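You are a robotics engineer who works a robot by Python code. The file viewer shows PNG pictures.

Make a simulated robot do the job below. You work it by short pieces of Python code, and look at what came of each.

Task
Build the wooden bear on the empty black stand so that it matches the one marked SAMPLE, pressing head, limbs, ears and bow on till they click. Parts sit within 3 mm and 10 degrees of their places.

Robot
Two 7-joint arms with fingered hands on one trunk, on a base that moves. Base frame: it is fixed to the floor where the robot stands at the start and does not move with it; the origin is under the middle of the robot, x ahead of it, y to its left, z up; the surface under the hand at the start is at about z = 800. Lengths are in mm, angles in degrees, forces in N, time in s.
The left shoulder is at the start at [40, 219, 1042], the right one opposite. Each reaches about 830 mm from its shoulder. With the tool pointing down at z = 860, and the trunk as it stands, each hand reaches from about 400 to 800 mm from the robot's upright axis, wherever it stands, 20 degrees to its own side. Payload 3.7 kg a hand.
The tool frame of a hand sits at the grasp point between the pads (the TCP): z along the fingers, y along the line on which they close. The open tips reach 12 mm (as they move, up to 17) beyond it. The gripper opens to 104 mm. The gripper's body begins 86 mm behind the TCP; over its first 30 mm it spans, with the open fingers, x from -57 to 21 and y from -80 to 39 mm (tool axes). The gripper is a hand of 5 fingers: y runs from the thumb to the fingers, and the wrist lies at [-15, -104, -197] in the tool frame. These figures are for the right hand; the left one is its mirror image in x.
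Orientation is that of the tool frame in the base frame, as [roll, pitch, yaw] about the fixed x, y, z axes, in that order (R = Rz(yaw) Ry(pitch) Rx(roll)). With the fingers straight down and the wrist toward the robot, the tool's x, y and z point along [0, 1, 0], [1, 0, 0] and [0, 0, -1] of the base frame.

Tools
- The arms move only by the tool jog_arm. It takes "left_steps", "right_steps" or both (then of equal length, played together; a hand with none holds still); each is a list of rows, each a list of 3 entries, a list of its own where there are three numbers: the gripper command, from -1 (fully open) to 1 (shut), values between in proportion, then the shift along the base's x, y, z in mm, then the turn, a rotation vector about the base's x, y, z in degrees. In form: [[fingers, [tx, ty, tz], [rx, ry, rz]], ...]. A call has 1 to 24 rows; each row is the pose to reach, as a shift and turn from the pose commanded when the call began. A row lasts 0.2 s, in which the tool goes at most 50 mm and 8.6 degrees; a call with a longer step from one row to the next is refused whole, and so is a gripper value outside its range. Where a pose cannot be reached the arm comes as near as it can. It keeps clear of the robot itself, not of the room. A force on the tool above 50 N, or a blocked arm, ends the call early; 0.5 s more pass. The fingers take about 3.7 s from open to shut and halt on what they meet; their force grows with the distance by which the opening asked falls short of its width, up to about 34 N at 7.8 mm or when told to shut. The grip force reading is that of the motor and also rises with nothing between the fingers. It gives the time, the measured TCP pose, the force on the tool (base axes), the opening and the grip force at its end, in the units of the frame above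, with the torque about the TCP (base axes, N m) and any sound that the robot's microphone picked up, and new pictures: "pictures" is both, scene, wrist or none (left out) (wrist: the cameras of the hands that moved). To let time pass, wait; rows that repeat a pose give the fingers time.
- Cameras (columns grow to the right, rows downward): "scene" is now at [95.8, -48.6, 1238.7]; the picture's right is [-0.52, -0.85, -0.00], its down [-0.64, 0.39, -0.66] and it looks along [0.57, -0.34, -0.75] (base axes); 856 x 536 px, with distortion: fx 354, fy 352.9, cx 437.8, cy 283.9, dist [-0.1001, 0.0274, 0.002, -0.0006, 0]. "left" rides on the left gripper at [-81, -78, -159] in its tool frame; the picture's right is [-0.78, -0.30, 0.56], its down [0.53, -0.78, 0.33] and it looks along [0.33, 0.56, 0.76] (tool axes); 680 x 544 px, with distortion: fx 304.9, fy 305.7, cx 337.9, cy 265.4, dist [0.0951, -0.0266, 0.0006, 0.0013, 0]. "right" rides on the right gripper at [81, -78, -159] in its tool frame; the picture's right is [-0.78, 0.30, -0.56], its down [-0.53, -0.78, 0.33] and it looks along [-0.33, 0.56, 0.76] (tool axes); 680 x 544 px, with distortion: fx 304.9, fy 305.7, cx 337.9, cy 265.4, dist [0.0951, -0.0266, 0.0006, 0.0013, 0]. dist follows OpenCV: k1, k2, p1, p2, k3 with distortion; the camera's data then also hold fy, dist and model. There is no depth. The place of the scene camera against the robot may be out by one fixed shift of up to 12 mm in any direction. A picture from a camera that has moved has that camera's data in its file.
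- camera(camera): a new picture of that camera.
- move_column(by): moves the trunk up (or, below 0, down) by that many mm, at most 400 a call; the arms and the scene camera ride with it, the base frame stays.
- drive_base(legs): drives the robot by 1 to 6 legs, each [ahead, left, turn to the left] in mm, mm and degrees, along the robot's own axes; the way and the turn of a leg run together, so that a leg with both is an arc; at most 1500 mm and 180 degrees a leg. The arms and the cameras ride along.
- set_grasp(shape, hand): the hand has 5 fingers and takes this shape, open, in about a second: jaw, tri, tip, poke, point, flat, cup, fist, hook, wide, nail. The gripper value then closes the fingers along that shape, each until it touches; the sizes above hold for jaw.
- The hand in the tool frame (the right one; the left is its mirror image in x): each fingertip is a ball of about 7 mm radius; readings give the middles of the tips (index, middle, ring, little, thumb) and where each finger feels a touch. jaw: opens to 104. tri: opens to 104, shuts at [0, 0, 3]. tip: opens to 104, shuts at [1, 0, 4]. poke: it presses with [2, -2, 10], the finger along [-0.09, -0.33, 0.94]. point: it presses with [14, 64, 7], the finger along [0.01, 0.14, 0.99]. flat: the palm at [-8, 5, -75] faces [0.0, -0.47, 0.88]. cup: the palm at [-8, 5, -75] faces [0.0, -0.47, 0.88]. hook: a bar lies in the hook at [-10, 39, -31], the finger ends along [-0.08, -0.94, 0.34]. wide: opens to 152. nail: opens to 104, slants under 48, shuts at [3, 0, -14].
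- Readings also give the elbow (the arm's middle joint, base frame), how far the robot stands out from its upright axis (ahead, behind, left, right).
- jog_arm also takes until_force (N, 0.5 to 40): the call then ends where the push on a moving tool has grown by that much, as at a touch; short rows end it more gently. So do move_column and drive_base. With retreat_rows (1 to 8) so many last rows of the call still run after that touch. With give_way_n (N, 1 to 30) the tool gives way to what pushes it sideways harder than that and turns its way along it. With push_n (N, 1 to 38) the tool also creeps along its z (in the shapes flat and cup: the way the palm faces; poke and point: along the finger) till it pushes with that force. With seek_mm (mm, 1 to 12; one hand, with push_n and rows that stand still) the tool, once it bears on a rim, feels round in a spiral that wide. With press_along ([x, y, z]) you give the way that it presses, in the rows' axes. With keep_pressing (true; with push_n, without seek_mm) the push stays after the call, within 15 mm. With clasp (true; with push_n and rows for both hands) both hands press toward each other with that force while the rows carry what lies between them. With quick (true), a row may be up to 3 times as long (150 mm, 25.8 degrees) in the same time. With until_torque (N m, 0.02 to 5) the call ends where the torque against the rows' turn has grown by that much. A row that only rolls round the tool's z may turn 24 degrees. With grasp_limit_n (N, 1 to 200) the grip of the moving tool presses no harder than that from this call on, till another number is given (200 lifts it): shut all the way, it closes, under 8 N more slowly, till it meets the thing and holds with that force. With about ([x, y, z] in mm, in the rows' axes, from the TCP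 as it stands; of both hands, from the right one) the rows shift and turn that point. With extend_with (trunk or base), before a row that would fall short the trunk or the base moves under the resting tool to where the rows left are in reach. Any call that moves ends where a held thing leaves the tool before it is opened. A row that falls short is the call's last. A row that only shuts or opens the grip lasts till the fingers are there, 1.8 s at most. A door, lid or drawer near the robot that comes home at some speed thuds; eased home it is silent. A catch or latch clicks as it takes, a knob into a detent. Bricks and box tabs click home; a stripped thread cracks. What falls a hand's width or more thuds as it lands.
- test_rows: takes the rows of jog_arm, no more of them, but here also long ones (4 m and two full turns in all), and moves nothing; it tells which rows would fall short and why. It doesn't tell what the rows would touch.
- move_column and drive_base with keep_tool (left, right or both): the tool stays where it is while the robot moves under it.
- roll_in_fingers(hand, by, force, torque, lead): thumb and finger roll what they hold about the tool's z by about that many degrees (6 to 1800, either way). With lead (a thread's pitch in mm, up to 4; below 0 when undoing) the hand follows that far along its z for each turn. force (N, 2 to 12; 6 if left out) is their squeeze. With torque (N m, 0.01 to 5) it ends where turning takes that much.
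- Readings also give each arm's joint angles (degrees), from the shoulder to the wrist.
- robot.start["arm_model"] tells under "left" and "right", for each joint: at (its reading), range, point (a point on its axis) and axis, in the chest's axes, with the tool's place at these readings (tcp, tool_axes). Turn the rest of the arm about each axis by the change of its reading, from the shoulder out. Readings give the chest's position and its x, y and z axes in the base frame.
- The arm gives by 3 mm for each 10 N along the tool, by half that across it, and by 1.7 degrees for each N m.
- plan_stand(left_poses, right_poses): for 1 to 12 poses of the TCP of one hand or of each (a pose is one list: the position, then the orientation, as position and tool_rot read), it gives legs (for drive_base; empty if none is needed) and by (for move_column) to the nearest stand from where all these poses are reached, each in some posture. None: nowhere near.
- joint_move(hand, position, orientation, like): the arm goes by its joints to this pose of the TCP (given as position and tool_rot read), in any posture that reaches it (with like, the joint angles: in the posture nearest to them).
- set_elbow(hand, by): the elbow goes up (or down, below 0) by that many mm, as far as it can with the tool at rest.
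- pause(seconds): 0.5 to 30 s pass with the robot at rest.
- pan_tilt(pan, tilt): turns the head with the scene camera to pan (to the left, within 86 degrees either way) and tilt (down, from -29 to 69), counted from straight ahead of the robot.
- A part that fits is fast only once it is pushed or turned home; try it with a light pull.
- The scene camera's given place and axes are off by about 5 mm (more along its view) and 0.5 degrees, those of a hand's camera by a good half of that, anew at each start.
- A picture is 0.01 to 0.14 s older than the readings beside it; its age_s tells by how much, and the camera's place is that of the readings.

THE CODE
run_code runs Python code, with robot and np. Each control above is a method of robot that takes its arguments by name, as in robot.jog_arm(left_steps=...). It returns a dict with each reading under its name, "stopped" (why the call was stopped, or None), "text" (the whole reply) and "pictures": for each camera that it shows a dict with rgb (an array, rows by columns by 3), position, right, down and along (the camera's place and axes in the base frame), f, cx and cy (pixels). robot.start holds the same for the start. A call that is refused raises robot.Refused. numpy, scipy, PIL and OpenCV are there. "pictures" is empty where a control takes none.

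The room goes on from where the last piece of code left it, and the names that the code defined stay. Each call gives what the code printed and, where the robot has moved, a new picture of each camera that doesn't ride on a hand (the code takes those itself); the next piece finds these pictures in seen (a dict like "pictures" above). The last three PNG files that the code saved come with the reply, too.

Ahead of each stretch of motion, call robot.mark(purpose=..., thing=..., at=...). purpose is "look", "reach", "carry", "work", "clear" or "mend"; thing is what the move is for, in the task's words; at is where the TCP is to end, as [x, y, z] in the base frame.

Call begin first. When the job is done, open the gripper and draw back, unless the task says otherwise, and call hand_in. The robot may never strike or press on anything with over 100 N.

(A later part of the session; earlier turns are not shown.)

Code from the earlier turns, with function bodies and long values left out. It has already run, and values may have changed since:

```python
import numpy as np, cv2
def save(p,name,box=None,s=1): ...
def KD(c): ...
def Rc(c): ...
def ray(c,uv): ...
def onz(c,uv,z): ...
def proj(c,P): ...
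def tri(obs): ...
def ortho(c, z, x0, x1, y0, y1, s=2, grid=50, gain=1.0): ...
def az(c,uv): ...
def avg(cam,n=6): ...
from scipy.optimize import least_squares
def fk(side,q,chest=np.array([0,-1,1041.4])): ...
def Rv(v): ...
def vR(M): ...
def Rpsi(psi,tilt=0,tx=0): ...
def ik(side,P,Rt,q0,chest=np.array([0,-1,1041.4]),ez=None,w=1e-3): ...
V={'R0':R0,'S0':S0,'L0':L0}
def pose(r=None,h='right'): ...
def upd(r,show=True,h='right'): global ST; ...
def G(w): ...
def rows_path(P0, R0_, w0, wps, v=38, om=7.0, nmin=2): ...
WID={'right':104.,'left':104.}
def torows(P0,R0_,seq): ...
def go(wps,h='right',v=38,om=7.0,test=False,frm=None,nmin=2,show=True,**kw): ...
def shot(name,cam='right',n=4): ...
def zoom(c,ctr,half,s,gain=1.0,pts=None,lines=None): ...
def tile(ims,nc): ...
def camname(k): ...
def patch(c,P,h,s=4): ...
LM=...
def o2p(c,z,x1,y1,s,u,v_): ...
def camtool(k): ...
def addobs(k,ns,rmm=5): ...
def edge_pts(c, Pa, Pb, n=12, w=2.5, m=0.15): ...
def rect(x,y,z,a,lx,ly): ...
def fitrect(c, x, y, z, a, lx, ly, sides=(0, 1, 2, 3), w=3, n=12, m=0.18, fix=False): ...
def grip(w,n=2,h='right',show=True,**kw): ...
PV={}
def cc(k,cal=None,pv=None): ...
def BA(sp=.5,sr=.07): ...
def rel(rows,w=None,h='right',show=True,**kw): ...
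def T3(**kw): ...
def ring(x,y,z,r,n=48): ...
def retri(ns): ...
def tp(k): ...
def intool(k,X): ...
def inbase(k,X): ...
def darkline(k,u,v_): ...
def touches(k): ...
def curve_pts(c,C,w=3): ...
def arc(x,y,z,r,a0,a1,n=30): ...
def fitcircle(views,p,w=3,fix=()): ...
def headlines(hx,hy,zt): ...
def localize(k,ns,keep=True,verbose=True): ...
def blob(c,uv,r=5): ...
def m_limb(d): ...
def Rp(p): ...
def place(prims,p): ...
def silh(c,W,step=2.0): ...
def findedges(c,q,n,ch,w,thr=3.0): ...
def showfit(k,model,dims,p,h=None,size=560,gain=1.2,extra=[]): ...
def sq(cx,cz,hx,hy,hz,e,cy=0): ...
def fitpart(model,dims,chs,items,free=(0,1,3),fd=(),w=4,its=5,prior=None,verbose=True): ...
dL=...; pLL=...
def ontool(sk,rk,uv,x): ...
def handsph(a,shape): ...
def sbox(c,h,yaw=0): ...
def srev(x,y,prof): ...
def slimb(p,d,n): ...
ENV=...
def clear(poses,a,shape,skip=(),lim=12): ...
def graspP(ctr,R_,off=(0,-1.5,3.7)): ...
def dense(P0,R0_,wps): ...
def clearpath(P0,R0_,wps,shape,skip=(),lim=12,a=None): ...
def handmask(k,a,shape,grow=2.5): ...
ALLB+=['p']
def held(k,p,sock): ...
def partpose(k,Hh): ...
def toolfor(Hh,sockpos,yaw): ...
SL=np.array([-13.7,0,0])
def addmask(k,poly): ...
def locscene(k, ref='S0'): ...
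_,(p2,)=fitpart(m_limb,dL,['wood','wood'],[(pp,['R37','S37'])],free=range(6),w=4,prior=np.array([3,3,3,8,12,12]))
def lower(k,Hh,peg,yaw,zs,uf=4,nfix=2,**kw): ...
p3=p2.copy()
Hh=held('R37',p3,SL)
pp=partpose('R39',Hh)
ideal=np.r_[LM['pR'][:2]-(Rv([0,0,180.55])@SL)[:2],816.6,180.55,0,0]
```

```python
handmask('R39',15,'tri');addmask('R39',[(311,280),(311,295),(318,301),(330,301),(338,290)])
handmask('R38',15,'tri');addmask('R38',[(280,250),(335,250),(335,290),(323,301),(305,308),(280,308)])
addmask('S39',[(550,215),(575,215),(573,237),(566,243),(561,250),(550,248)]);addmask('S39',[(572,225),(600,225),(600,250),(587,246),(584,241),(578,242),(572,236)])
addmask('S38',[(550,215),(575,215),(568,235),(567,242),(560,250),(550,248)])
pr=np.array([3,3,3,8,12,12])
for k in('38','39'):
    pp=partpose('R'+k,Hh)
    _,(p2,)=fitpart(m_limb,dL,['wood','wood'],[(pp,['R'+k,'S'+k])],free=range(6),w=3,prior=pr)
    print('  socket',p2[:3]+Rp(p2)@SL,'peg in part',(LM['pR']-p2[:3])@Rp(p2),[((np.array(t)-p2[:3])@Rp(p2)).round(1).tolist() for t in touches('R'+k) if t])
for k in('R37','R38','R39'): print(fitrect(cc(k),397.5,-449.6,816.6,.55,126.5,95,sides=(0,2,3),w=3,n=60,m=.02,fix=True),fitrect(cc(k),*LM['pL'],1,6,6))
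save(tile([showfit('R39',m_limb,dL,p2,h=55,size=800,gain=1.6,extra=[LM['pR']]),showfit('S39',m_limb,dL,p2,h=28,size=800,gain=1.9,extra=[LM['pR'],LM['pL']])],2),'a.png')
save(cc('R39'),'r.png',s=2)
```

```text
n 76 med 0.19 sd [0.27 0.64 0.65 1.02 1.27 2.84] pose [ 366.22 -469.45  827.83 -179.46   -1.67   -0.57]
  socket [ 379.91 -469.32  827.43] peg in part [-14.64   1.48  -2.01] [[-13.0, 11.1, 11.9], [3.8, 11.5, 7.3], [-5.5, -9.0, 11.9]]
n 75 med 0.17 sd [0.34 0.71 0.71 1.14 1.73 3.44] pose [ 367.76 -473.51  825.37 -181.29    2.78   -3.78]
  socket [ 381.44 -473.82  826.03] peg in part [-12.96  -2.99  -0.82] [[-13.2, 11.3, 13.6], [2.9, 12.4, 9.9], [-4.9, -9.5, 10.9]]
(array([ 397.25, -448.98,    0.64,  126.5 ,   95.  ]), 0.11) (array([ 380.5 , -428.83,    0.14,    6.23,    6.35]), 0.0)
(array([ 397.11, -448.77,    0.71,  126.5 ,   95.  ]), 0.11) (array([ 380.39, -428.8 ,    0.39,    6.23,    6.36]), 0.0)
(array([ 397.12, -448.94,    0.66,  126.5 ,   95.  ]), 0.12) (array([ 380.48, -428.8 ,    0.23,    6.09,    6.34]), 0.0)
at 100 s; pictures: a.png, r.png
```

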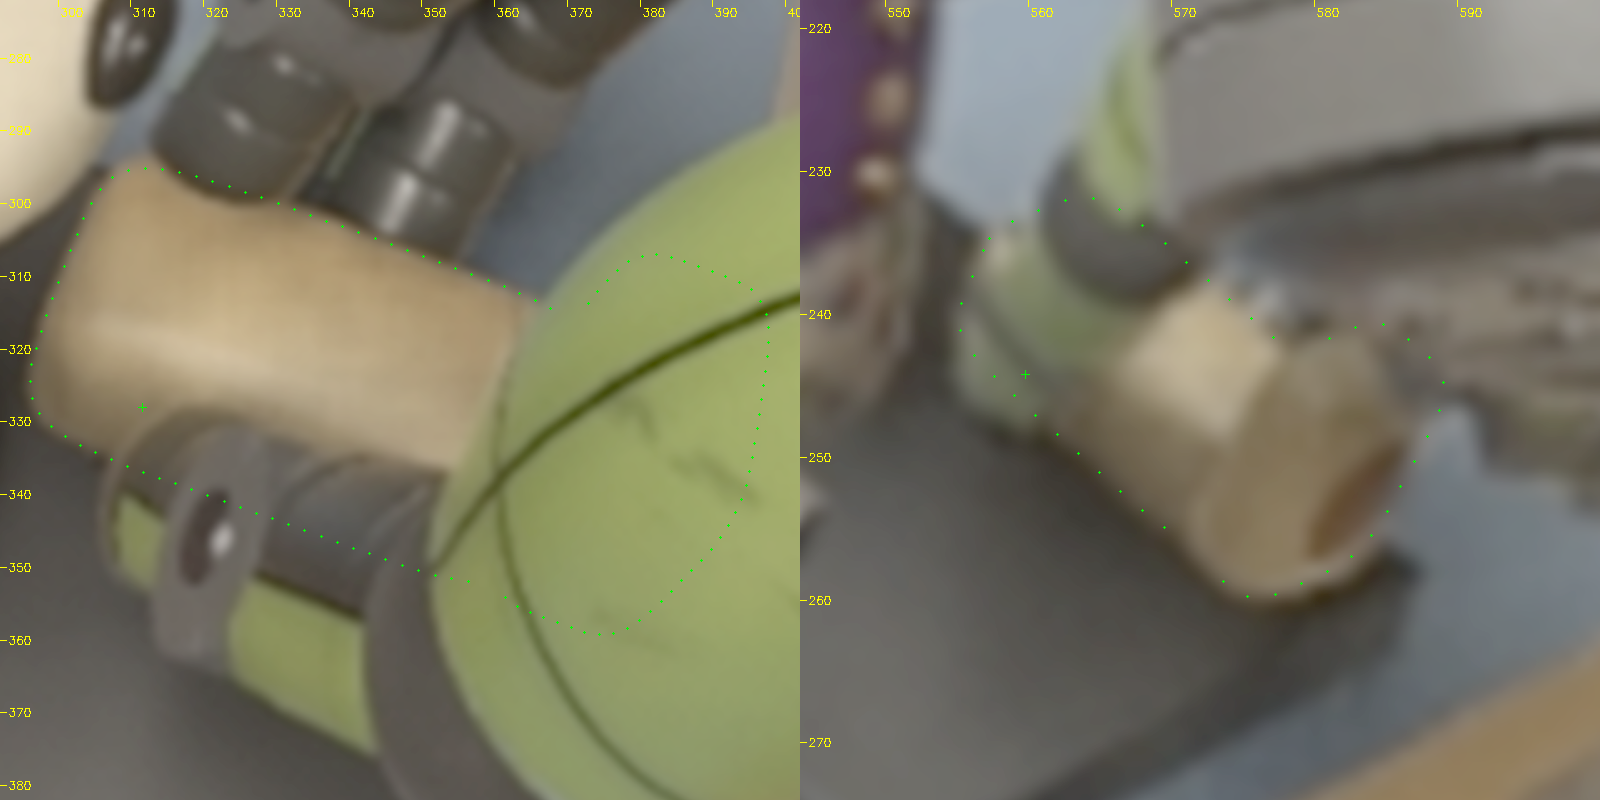

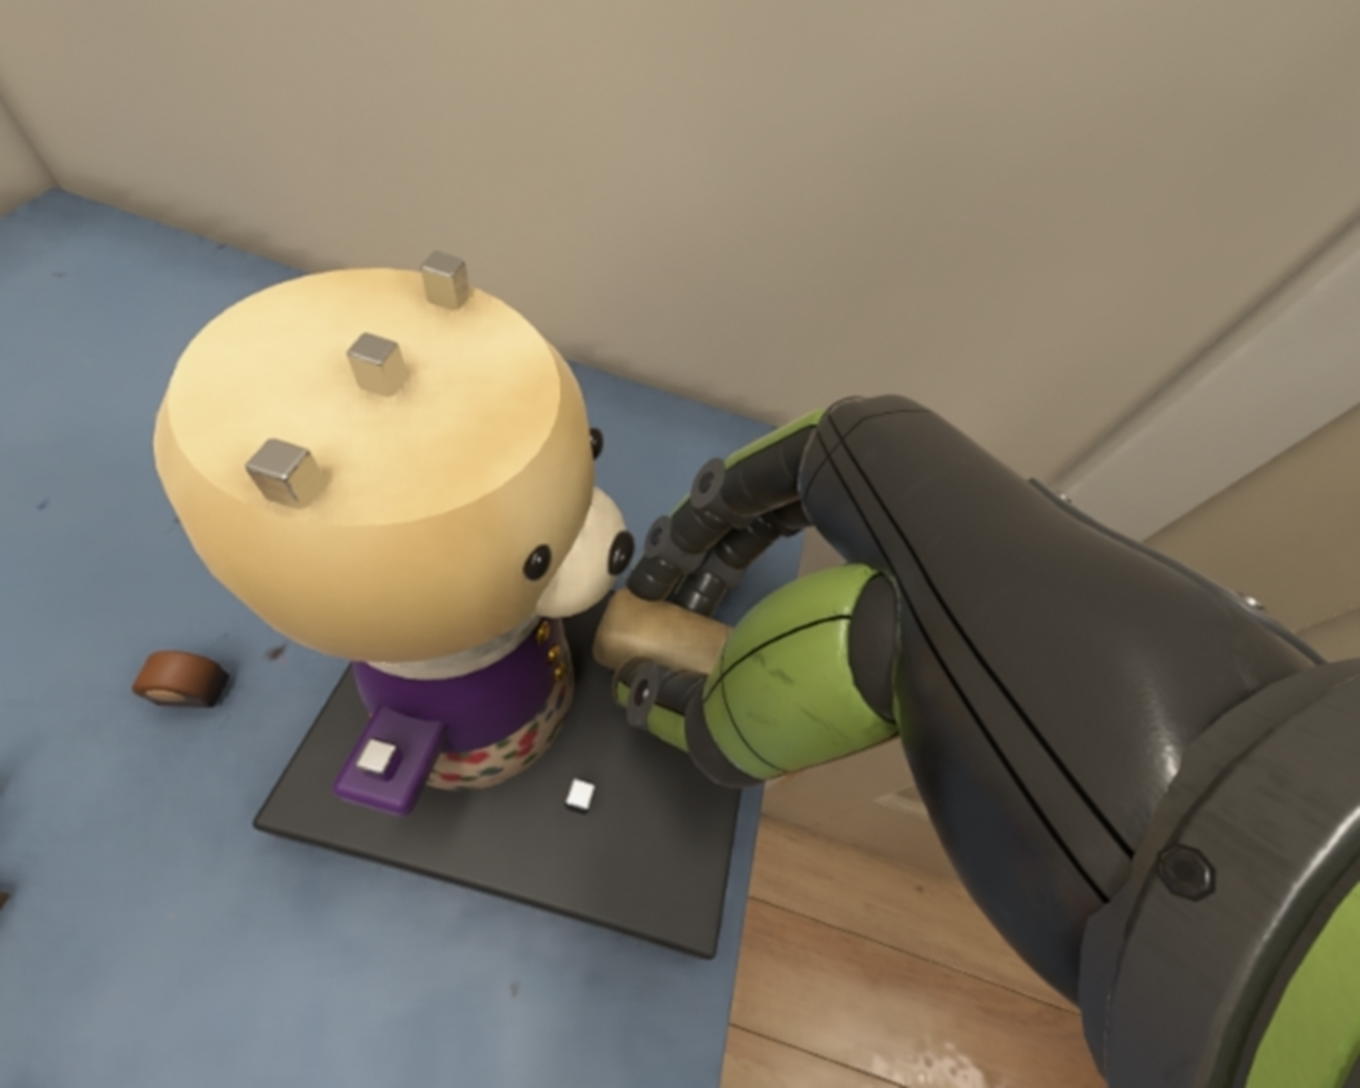

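```python
P,Rm=tp('R39');ab=(np.array([381.4,-474.3,825.3])-P).tolist()
robot.mark(purpose='mend',thing='leg, slid lightly over its peg',at=[371,-471,838])
rows=[]
for i,y in enumerate([.3,.7,1.1,1.5,2,2.4,2.8,3.2,3.6,4.0,4.4,4.8,5.2]):
    f=min(1,(i+1)/4);rows.append([-.4*f,y,0,0,3.8*f,.6*f])
rel(rows,push_n=3,press_along=[0,0,-1],about=ab)
shot('R40');shot('S40','scene');localize('R40',ALLB+['pL','aL']);locscene('S40');pp=partpose('R40',Hh);print(pp,'socket',inbase('R40',Hh['s']))
handmask('R40',15,'tri');addmask('R40',[(280,250),(335,250),(335,298),(323,301),(305,304),(280,304)]);addmask('S40',[(550,215),(575,215),(568,237),(567,245),(560,254),(550,252)])
_,(p2,)=fitpart(m_limb,dL,['wood','wood'],[(pp,['R40','S40'])],free=range(6),w=3,prior=pr);print('peg in part',(LM['pR']-p2[:3])@Rp(p2))
save(tile([showfit('R40',m_limb,dL,p2,h=55,size=700,gain=1.6),showfit('S40',m_limb,dL,p2,h=28,size=700,gain=1.8,extra=[LM['pR'],LM['pL']])],2),'a.png')
```

```text
t: 102.7
right_position: [371.4, -471.5, 840.0]
right_tool_rot: [178.6, -21.7, -1.9]
right_wrist_force: [1.5, -1.0, 2.5]
right_wrist_torque: [-0.03, -0.07, -0.03]
right_finger_gap: 15.6
right_gripper_force: 22.4
right_shape: tri
right_fingertips: [[9.5, 14.2, 2.6], [-6.8, 14.6, 3.3], [-25.4, -3.8, -65.8], [-36.8, -4.6, -69.7], [1.0, -14.9, 2.8]]
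right_touch: [[8.8, 11.5, 5.4], [-6.8, 10.9, 1.7], -, -, [0.9, -12.0, 2.9]]
right_joint angles: [-8.0, 106.0, -6.1, 131.9, 52.0, -86.7, 150.3]
right_elbow: [73.1, -525.6, 1124.9]
right joints allow a turn about the tool's z of: [40.0, -360.0]
stands out: [431.0, 408.0, 293.0, 603.0]
chest position: [0.5, -2.4, 1040.6]
--
R40 pv [ 0.78 -0.1  -0.07 -0.01 -0.01  0.09] {'d': [0.2, -0.1], 'j': [0.1, -0.1], 'l': [0.1, -0.2], 'm': [-1.6, 0.4], 'pL': [0.2, -0.2], 'aL': [-0.1, 0.2]}
[ 368.1  -471.65  824.9  -179.53    1.66    0.88] socket [ 381.79 -471.54  825.3 ]
n 74 med 0.17 sd [0.31 0.68 0.67 1.08 1.36 3.14] pose [ 368.46 -469.96  826.47 -181.96   -0.27   -0.87]
peg in part [-12.37   0.41  -1.03]
at 103 s; pictures: scene, a.png
```

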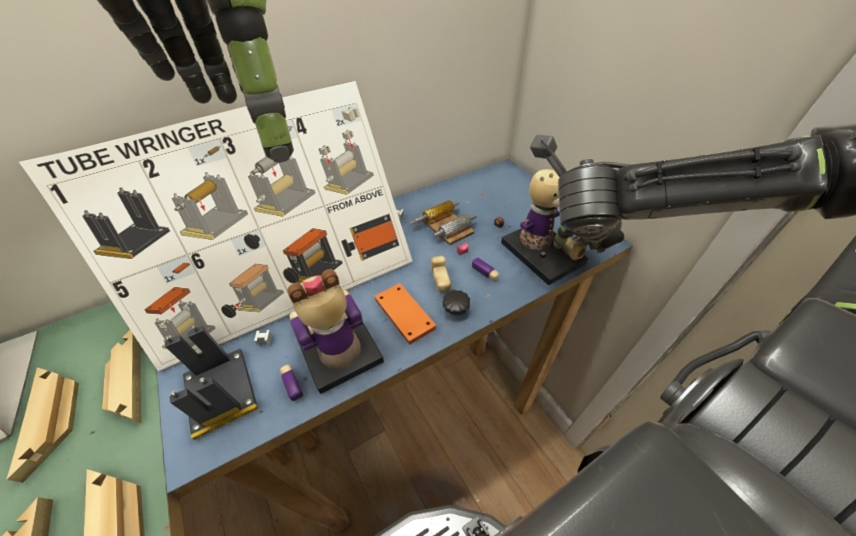

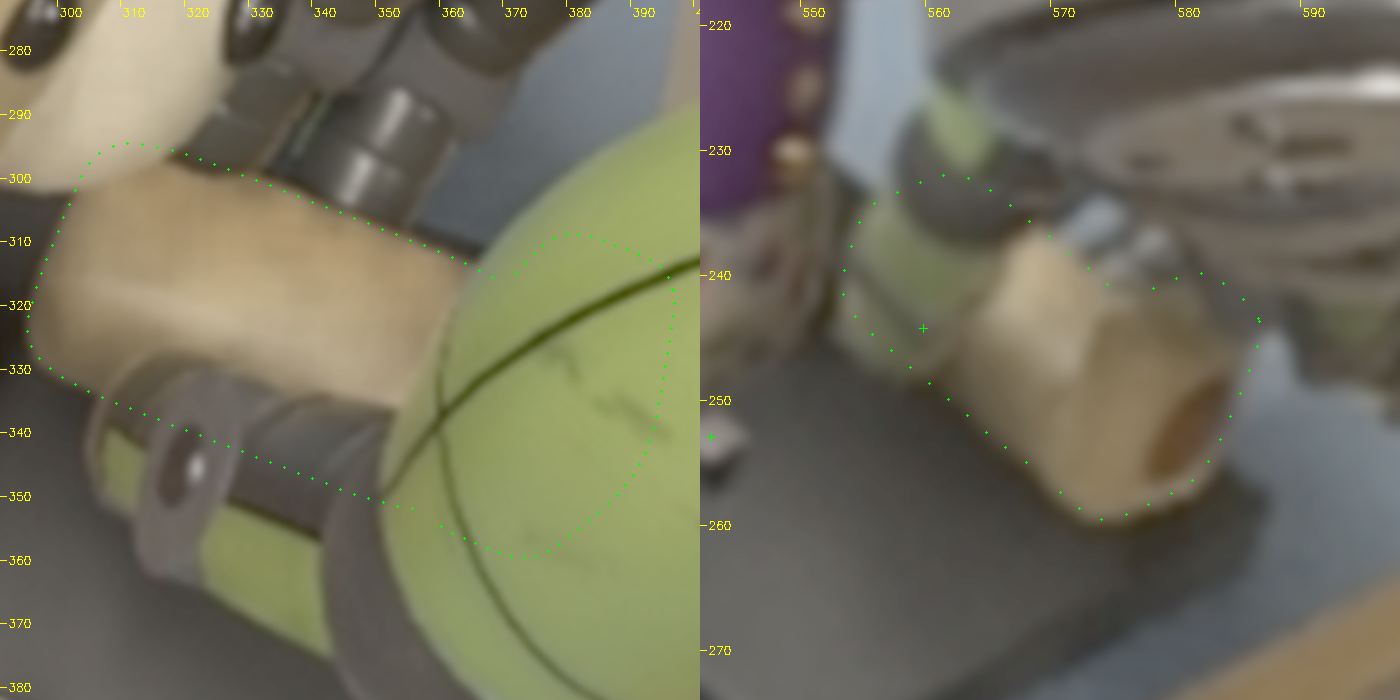

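```python
def look_leg(i,peg,Hh,maskS=None):
    r,s='R%d'%i,'S%d'%i
    shot(r);shot(s,'scene');localize(r,ALLB+['pL','aL'],verbose=False);locscene(s);pp=partpose(r,Hh);print(pp,'socket',inbase(r,Hh['s']))
    handmask(r,15,'tri');addmask(r,[(280,250),(335,250),(335,298),(323,301),(305,304),(280,304)]);addmask(s,maskS or [(550,215),(575,215),(568,237),(567,245),(560,254),(550,252)])
    _,(p2,)=fitpart(m_limb,dL,['wood','wood'],[(pp,[r,s])],free=range(6),w=3,prior=pr);print('peg in part',(LM[peg]-p2[:3])@Rp(p2))
    save(tile([showfit(r,m_limb,dL,p2,h=55,size=700,gain=1.6),showfit(s,m_limb,dL,p2,h=28,size=700,gain=1.8,extra=[LM['pR'],LM['pL']])],2),'a.png');return p2
rel([[-x,-.3,0] for x in np.arange(1,9)*.28],push_n=3,press_along=[0,0,-1])
p2=look_leg(41,'pR',Hh)
```

```text
t: 104.5
right_position: [371.4, -472.1, 841.7]
right_tool_rot: [178.7, -21.9, -1.8]
right_wrist_force: [3.3, -1.4, 2.6]
right_wrist_torque: [0.0, -0.08, -0.02]
right_finger_gap: 15.6
right_gripper_force: 22.1
right_shape: tri
right_fingertips: [[9.5, 14.2, 2.6], [-9.4, 14.6, 3.9], [-25.4, -3.8, -65.8], [-36.8, -4.6, -69.7], [1.0, -14.9, 2.8]]
right_touch: [[9.6, 11.0, 6.0], [-8.8, 11.0, 3.0], -, -, [2.0, -9.9, 2.7]]
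right_joint angles: [-6.7, 106.0, -7.4, 132.2, 51.8, -86.5, 150.4]
right_elbow: [71.2, -525.8, 1123.8]
right joints allow a turn about the tool's z of: [40.0, -360.0]
stands out: [431.0, 408.0, 293.0, 603.0]
chest position: [0.9, -2.3, 1040.6]
--
[ 367.13 -471.59  824.83 -179.44    1.84    0.84] socket [ 380.82 -471.45  825.27]
n 82 med 0.22 sd [0.28 0.64 0.74 1.14 1.42 2.96] pose [ 368.24 -470.34  825.66 -182.9     2.08    0.37]
peg in part [-12.55  -0.21  -0.73]
at 105 s; pictures: scene, a.png
```

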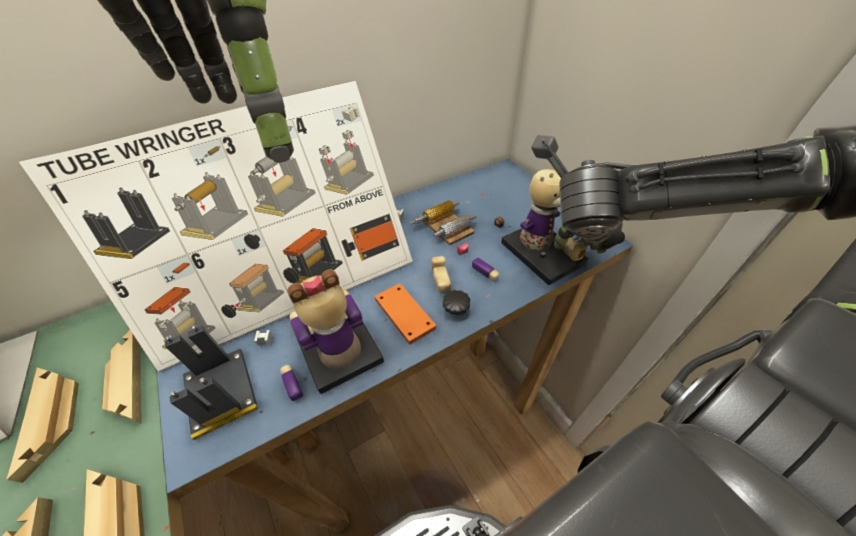

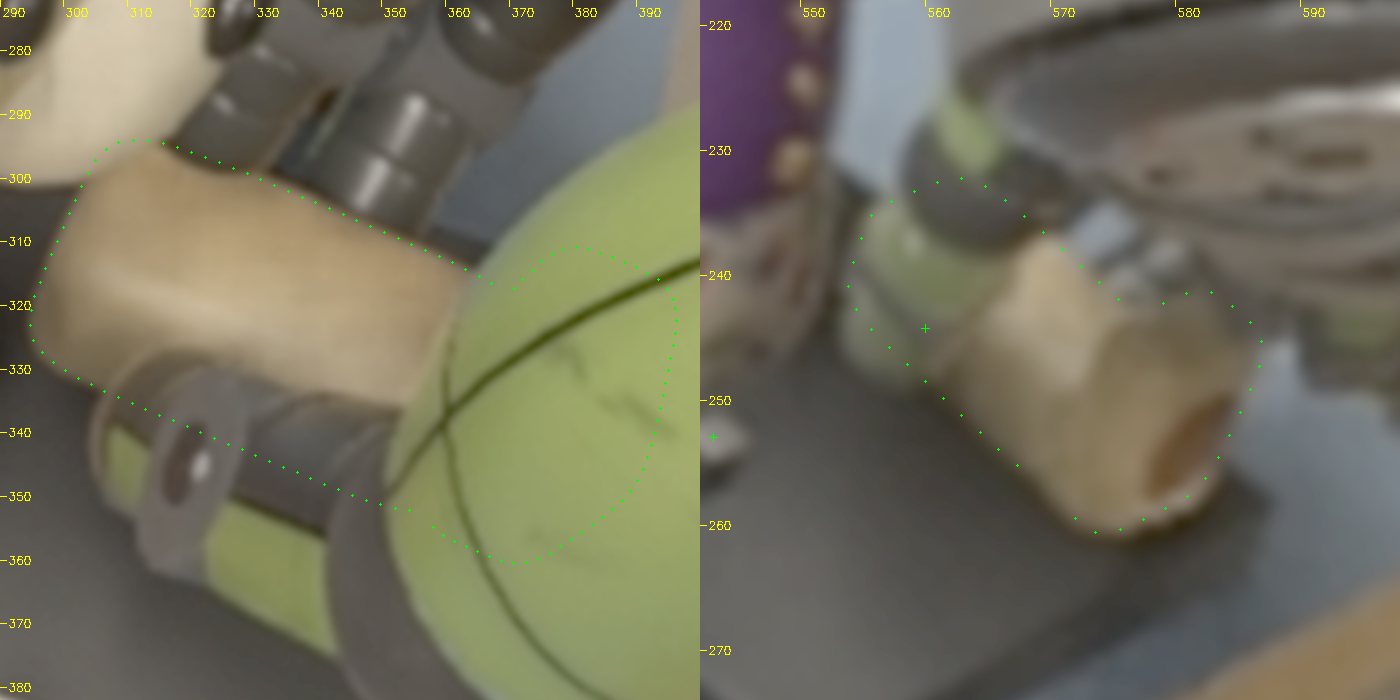

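```python
rel([[1.8*f,-.9*f,0] for f in (.25,.5,.75,1,1,1)],push_n=5,press_along=[0,0,-1])
p2=look_leg(42,'pR',Hh)
```

```text
t: 106.0
right_position: [372.4, -472.3, 838.6]
right_tool_rot: [178.9, -21.7, -1.8]
right_wrist_force: [3.1, 0.9, 2.2]
right_mean force: [2.08, 0.38, 2.31]
right_wrist_torque: [0.01, -0.08, 0.05]
right_finger_gap: 15.5
right_gripper_force: 22.1
right_shape: tri
right_fingertips: [[10.1, 15.2, 2.9], [-9.1, 16.4, 3.3], [-25.4, -3.8, -65.8], [-36.8, -4.6, -69.7], [1.0, -14.9, 2.8]]
right_touch: [[9.2, 11.0, 5.9], [-9.9, 10.6, 2.8], -, -, [1.0, -9.5, 3.5]]
right_joint angles: [-7.4, 105.6, -7.1, 131.8, 51.5, -86.3, 150.1]
right_elbow: [70.0, -523.8, 1120.1]
right joints allow a turn about the tool's z of: [40.0, -360.0]
stands out: [431.0, 408.0, 294.0, 603.0]
chest position: [0.6, -1.9, 1040.6]
--
[ 367.48 -471.65  822.09 -179.43    1.65    0.69] socket [ 381.18 -471.52  822.49]
n 82 med 0.2 sd [0.25 0.66 0.75 1.1  1.41 3.02] pose [ 368.74 -470.55  822.51 -181.74    3.68   -1.09]
peg in part [-12.22  -0.19   2.08]
at 106 s; pictures: scene, a.png
```

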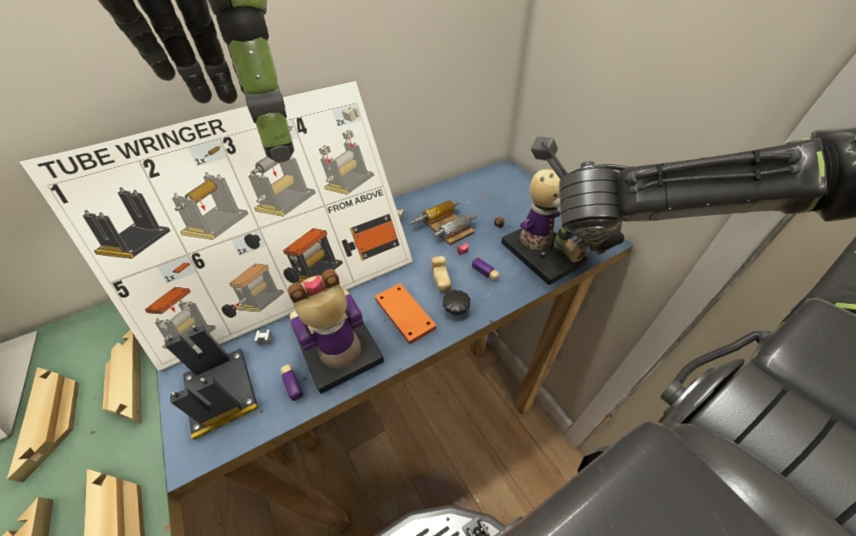

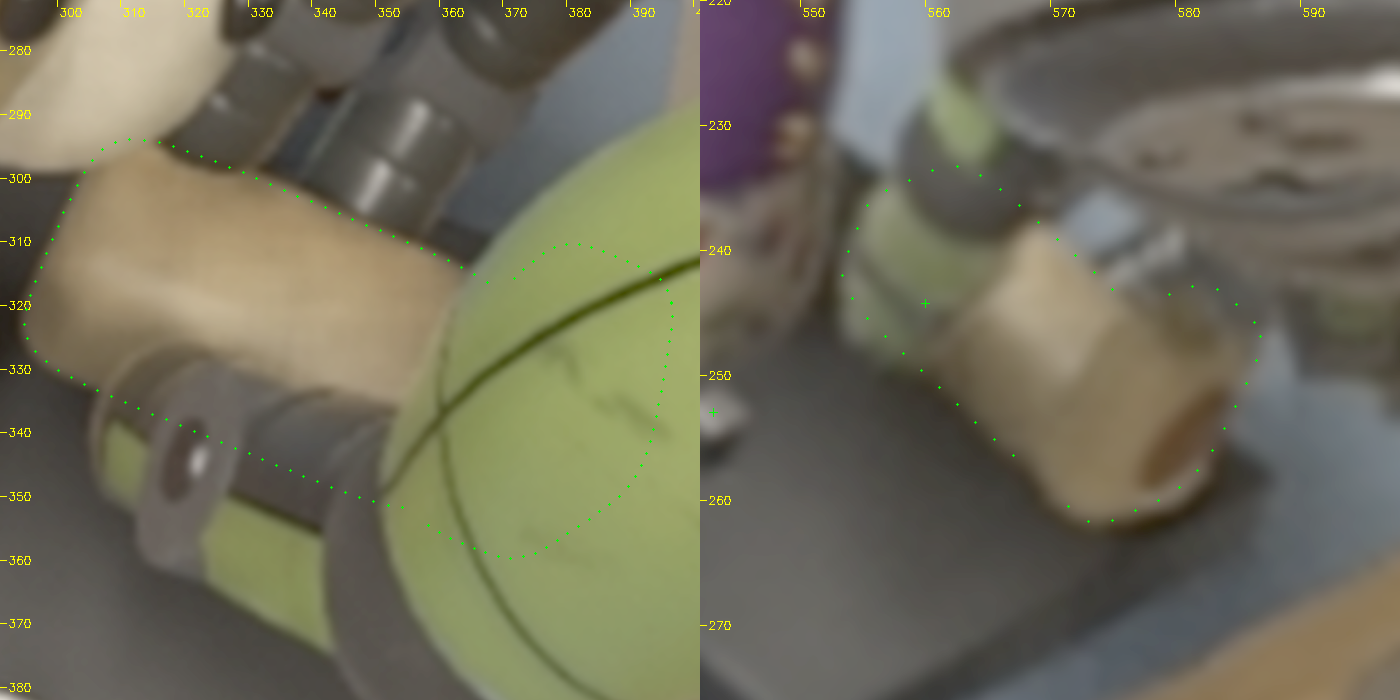

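```python
robot.mark(purpose='work',thing='leg, pressed on its peg till it clicks',at=[373,-472,832])
P,Rm=tp('R42');ab=(np.array([380.8,-470.8,823])-P).tolist()
rel([[.9*f,0,0,0,2.2*f,.7*f] for f in (.5,1,1,1,1,1)],push_n=16,press_along=[0,0,-1],about=ab)
p2=look_leg(43,'pR',Hh)
```

```text
t: 107.5
right_position: [373.0, -472.0, 832.9]
right_tool_rot: [177.9, -19.7, -0.7]
right_wrist_force: [0.1, 0.5, 16.3]
right_mean force: [0.62, 1.05, 12.25]
right_wrist_torque: [-0.15, -0.09, -0.04]
right_finger_gap: 16.1
right_gripper_force: 22.1
right_shape: tri
right_fingertips: [[10.0, 13.7, 3.2], [-11.0, 15.3, 2.6], [-25.4, -3.8, -65.8], [-36.8, -4.6, -69.7], [-0.4, -15.3, 3.3]]
right_touch: [[9.0, 11.4, 6.5], [-10.4, 10.8, 3.8], -, -, [0.5, -10.6, 3.6]]
right_joint angles: [-13.9, 105.5, -1.4, 130.2, 51.8, -86.8, 148.5]
right_elbow: [79.2, -526.4, 1118.5]
right joints allow a turn about the tool's z of: [40.0, -360.0]
stands out: [430.0, 409.0, 294.0, 601.0]
chest position: [-0.0, -0.3, 1040.6]
heard: snap
--
[ 369.19 -471.79  816.43 -178.65   -0.3     1.32] socket [ 382.89 -471.47  816.36]
n 75 med 0.22 sd [0.25 0.69 0.79 1.   1.43 3.07] pose [ 368.46 -470.66  817.33 -179.27    0.43   -1.05]
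peg in part [-12.4    0.12   7.96]
at 107 s; pictures: scene, a.png
```

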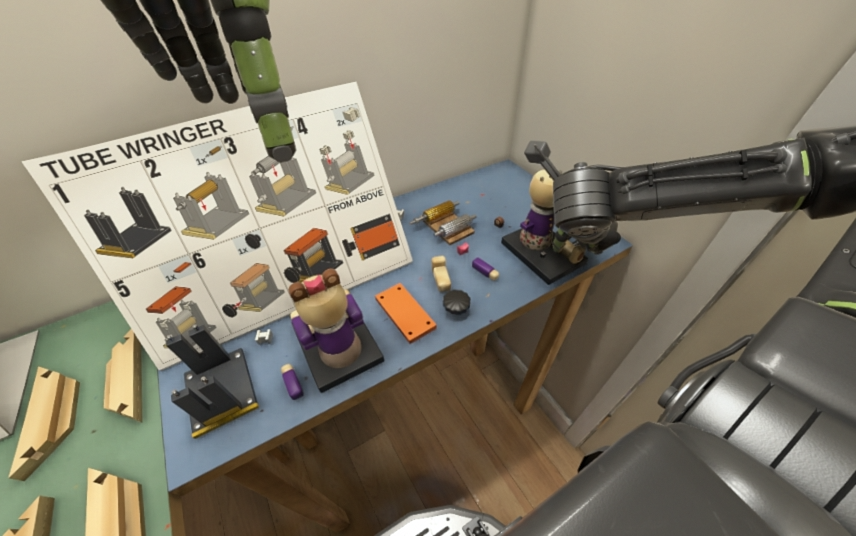

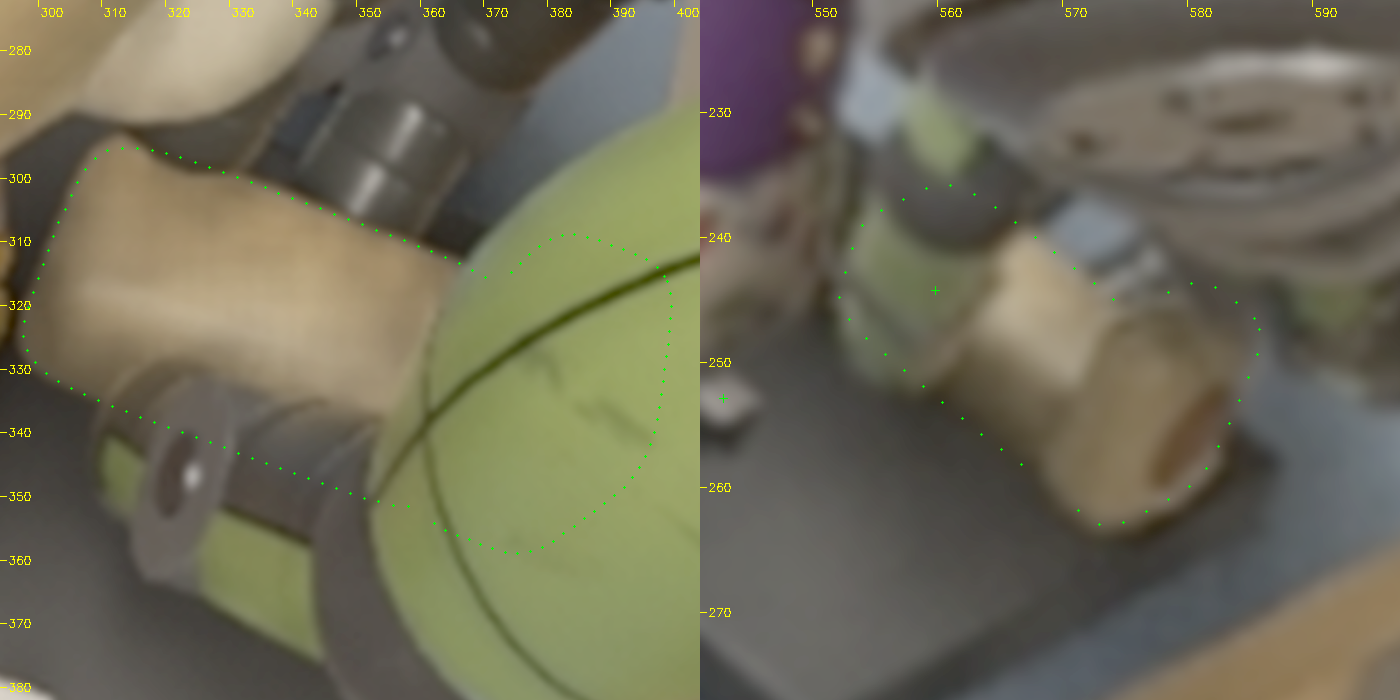

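```python
SL=np.array([-12.3,0,0])
robot.mark(purpose='work',thing='leg, light pull to check the fit',at=[373,-472,836])
rel([[0,0,0]]*5,push_n=2.5,press_along=[0,0,1])
p2=look_leg(44,'pR',Hh)
ENV.update(slimb(np.array([368.5,-470.9,816.6,180.55,0,0]),dL,'legR'))
P,Rm=tp('R44');Rg=Rpsi(pLL[3]+90,16);Pg=graspP(pLL[:3]+Rp(pLL)@[-7,0,11],Rg,(0,-.3,3.7));print(Pg)
wp=[(P+[-6,0,35],Rm,32),(P+[-14,45,75],Rpsi(-70,17),34),([400,-320,925],Rpsi(0,16),34),(Pg+[-4,-8,70],Rpsi(55,16),34),(Pg+[0,0,38],Rg,34)]
WID['right']=32;print(clearpath(P,Rm,wp+[(Pg,Rg,34)],'tri'));go(wp+[(Pg,Rg,34)],test=True,frm=(P,Rm));WID['right']=0
```

```text
t: 109.0
right_position: [373.2, -471.6, 840.5]
right_tool_rot: [178.5, -19.3, -1.0]
right_wrist_force: [1.0, 2.1, 6.3]
right_mean force: [1.75, 1.31, 3.12]
right_wrist_torque: [-0.03, 0.03, 0.04]
right_finger_gap: 12.9
right_gripper_force: 9.1
right_shape: tri
right_fingertips: [[8.1, 9.1, 2.1], [-8.1, 14.9, 2.7], [-24.4, -3.9, -64.8], [-36.3, -5.8, -70.4], [-1.5, -10.1, 1.2]]
right_touch: [[4.3, 8.5, 9.0], [-8.3, 11.2, 8.5], -, -, [-4.3, -8.3, 6.7]]
right_joint angles: [-10.4, 105.8, -2.8, 130.5, 53.9, -87.4, 146.9]
right_elbow: [77.8, -527.0, 1116.6]
right joints allow a turn about the tool's z of: [40.0, -360.0]
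stands out: [430.0, 409.0, 294.0, 602.0]
chest position: [-0.2, -0.7, 1040.2]
--
[ 367.76 -471.28  824.53 -178.59   -0.72    0.83] socket [ 381.46 -470.94  824.36]
n 75 med 0.29 sd [0.28 0.66 0.91 1.17 1.53 2.8 ] pose [ 367.75 -469.56  819.59 -179.19    0.9     2.1 ]
peg in part [-13.13   1.59   5.52]
[ 430.11 -252.56  815.16]
{'legR': ('middle', 5.8, [371.0, -471.0, 844.0]), 'legR_end': ('middle', 9.2, [368.0, -471.0, 861.0]), 'muzzle': ('index', -4.2, [358.0, -414.0, 917.0]), 'bear': ('index', 6.6, [358.0, -414.0, 917.0]), 'legL': ('thumb', 6.7, [430.0, -253.0, 818.0]), 'table': ('middle', 1.4, [430.0, -253.0, 815.0]), 'legL_end': ('ring', 3.8, [430.0, -253.0, 815.0])}
27 rows; every row is in reach
right fingertips at the last pose, as now bent (base frame): [[426.0, -244.0, 813.0], [443.0, -244.0, 807.0], [469.0, -272.0, 868.0], [480.0, -278.0, 870.0], [428.0, -264.0, 812.0]]
at 109 s; pictures: scene, a.png
```

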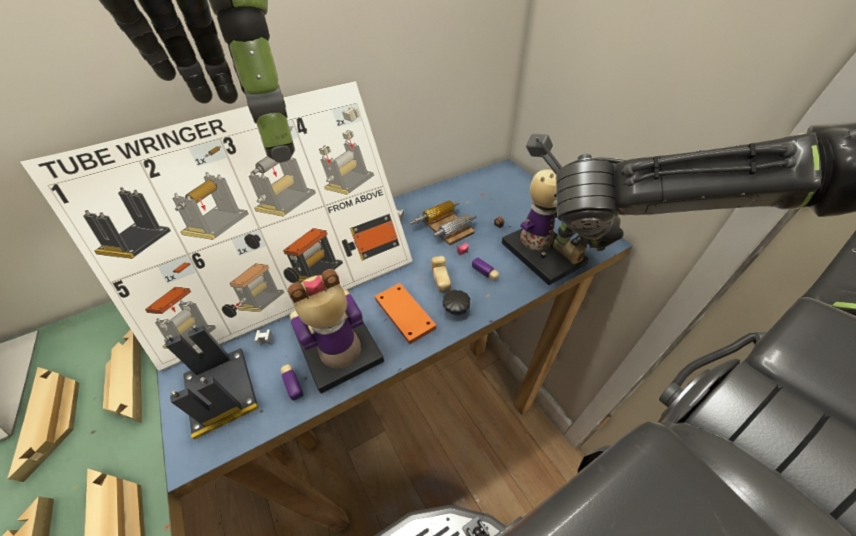

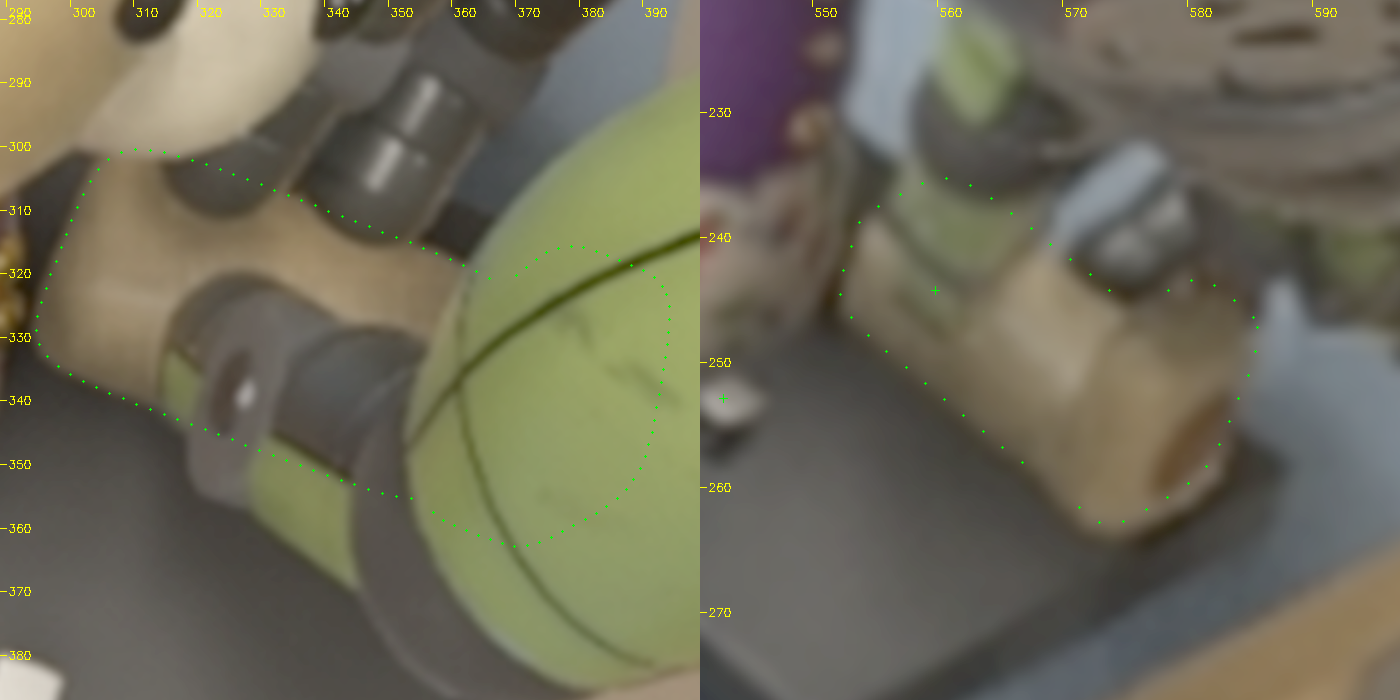

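```python
wp=[(P+[-8,0,28],Rm,32),(P+[-28,50,55],Rpsi(-74,18),34),([385,-320,915],Rpsi(0,16),34),(Pg+[-4,-8,70],Rpsi(55,16),34),(Pg+[0,0,38],Rg,34)]
WID['right']=32;cl=clearpath(P,Rm,wp+[(Pg,Rg,34)],'tri');print(cl);WID['right']=0
assert min(v_[1] for v_ in cl.values())>0
robot.mark(purpose='clear',thing='leg on the stand',at=(P+[-8,0,28]).round(1).tolist())
grip(32,1,show=False)
robot.mark(purpose='reach',thing='second leg',at=Pg.round(1).tolist())
go(wp,frm=(P,Rm),v=38,om=7.9)
shot('R45');shot('S45','scene');localize('R45',ALLB+['o1','o2','o4']);locscene('S45');c=cc('R45');save(c,'r.png',s=2);print(tp('R45')[0])
handmask('R45',24,'tri')
fitpart(m_limb,dL,['wood','wood'],[(pLL,['R45'])])
idealR=np.r_[LM['pR'][:2]-(Rv([0,0,180.55])@SL)[:2],816.6,180.55,0,0]
save(tile([showfit('R45',m_limb,dL,pLL,h=60),showfit('S45',m_limb,dL,idealR,h=35,gain=1.4,extra=[LM['pL']])],2),'a.png')
```

```text
{'legR': ('middle', 5.8, [370.0, -471.0, 844.0]), 'legR_end': ('middle', 7.9, [366.0, -471.0, 861.0]), 'legL': ('thumb', 6.7, [430.0, -253.0, 818.0]), 'table': ('middle', 1.4, [430.0, -253.0, 815.0]), 'legL_end': ('ring', 3.8, [430.0, -253.0, 815.0])}
t: 117.0
right_position: [430.6, -251.3, 849.8]
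right_tool_rot: [179.9, -16.2, 160.0]
right_wrist_force: [0.0, 1.1, -1.1]
right_wrist_torque: [-0.01, 0.03, -0.01]
right_finger_gap: 35.4
right_gripper_force: 0.0
right_shape: tri
right_fingertips: [[9.4, 24.0, 4.0], [-8.8, 23.7, 4.3], [-23.9, -7.1, -55.2], [-35.8, -9.2, -61.2], [-1.0, -24.5, 1.7]]
right_joint angles: [-55.8, 123.1, 40.8, 94.0, 150.1, -58.3, -57.6]
right_elbow: [202.0, -480.1, 1130.2]
right joints allow a turn about the tool's z of: [60.0, -40.0]
stands out: [517.0, 408.0, 293.0, 556.0]
chest position: [0.9, -2.6, 1039.2]
--
R45 pv [ 0.36 -0.15 -0.3  -0.01 -0.01 -0.03] {'e': [-0.3, -0.1], 'f': [0.0, -0.2], 'o1': [0.3, 0.3], 'o4': [0.1, 0.2]}
[ 431.17 -250.34  849.97]
n 46 med 0.21 sd [0.15 0.11 0.64] pose [ 435.24 -254.57  800.6   -19.68    0.      0.  ]
at 117 s; pictures: scene, r.png, a.png
```

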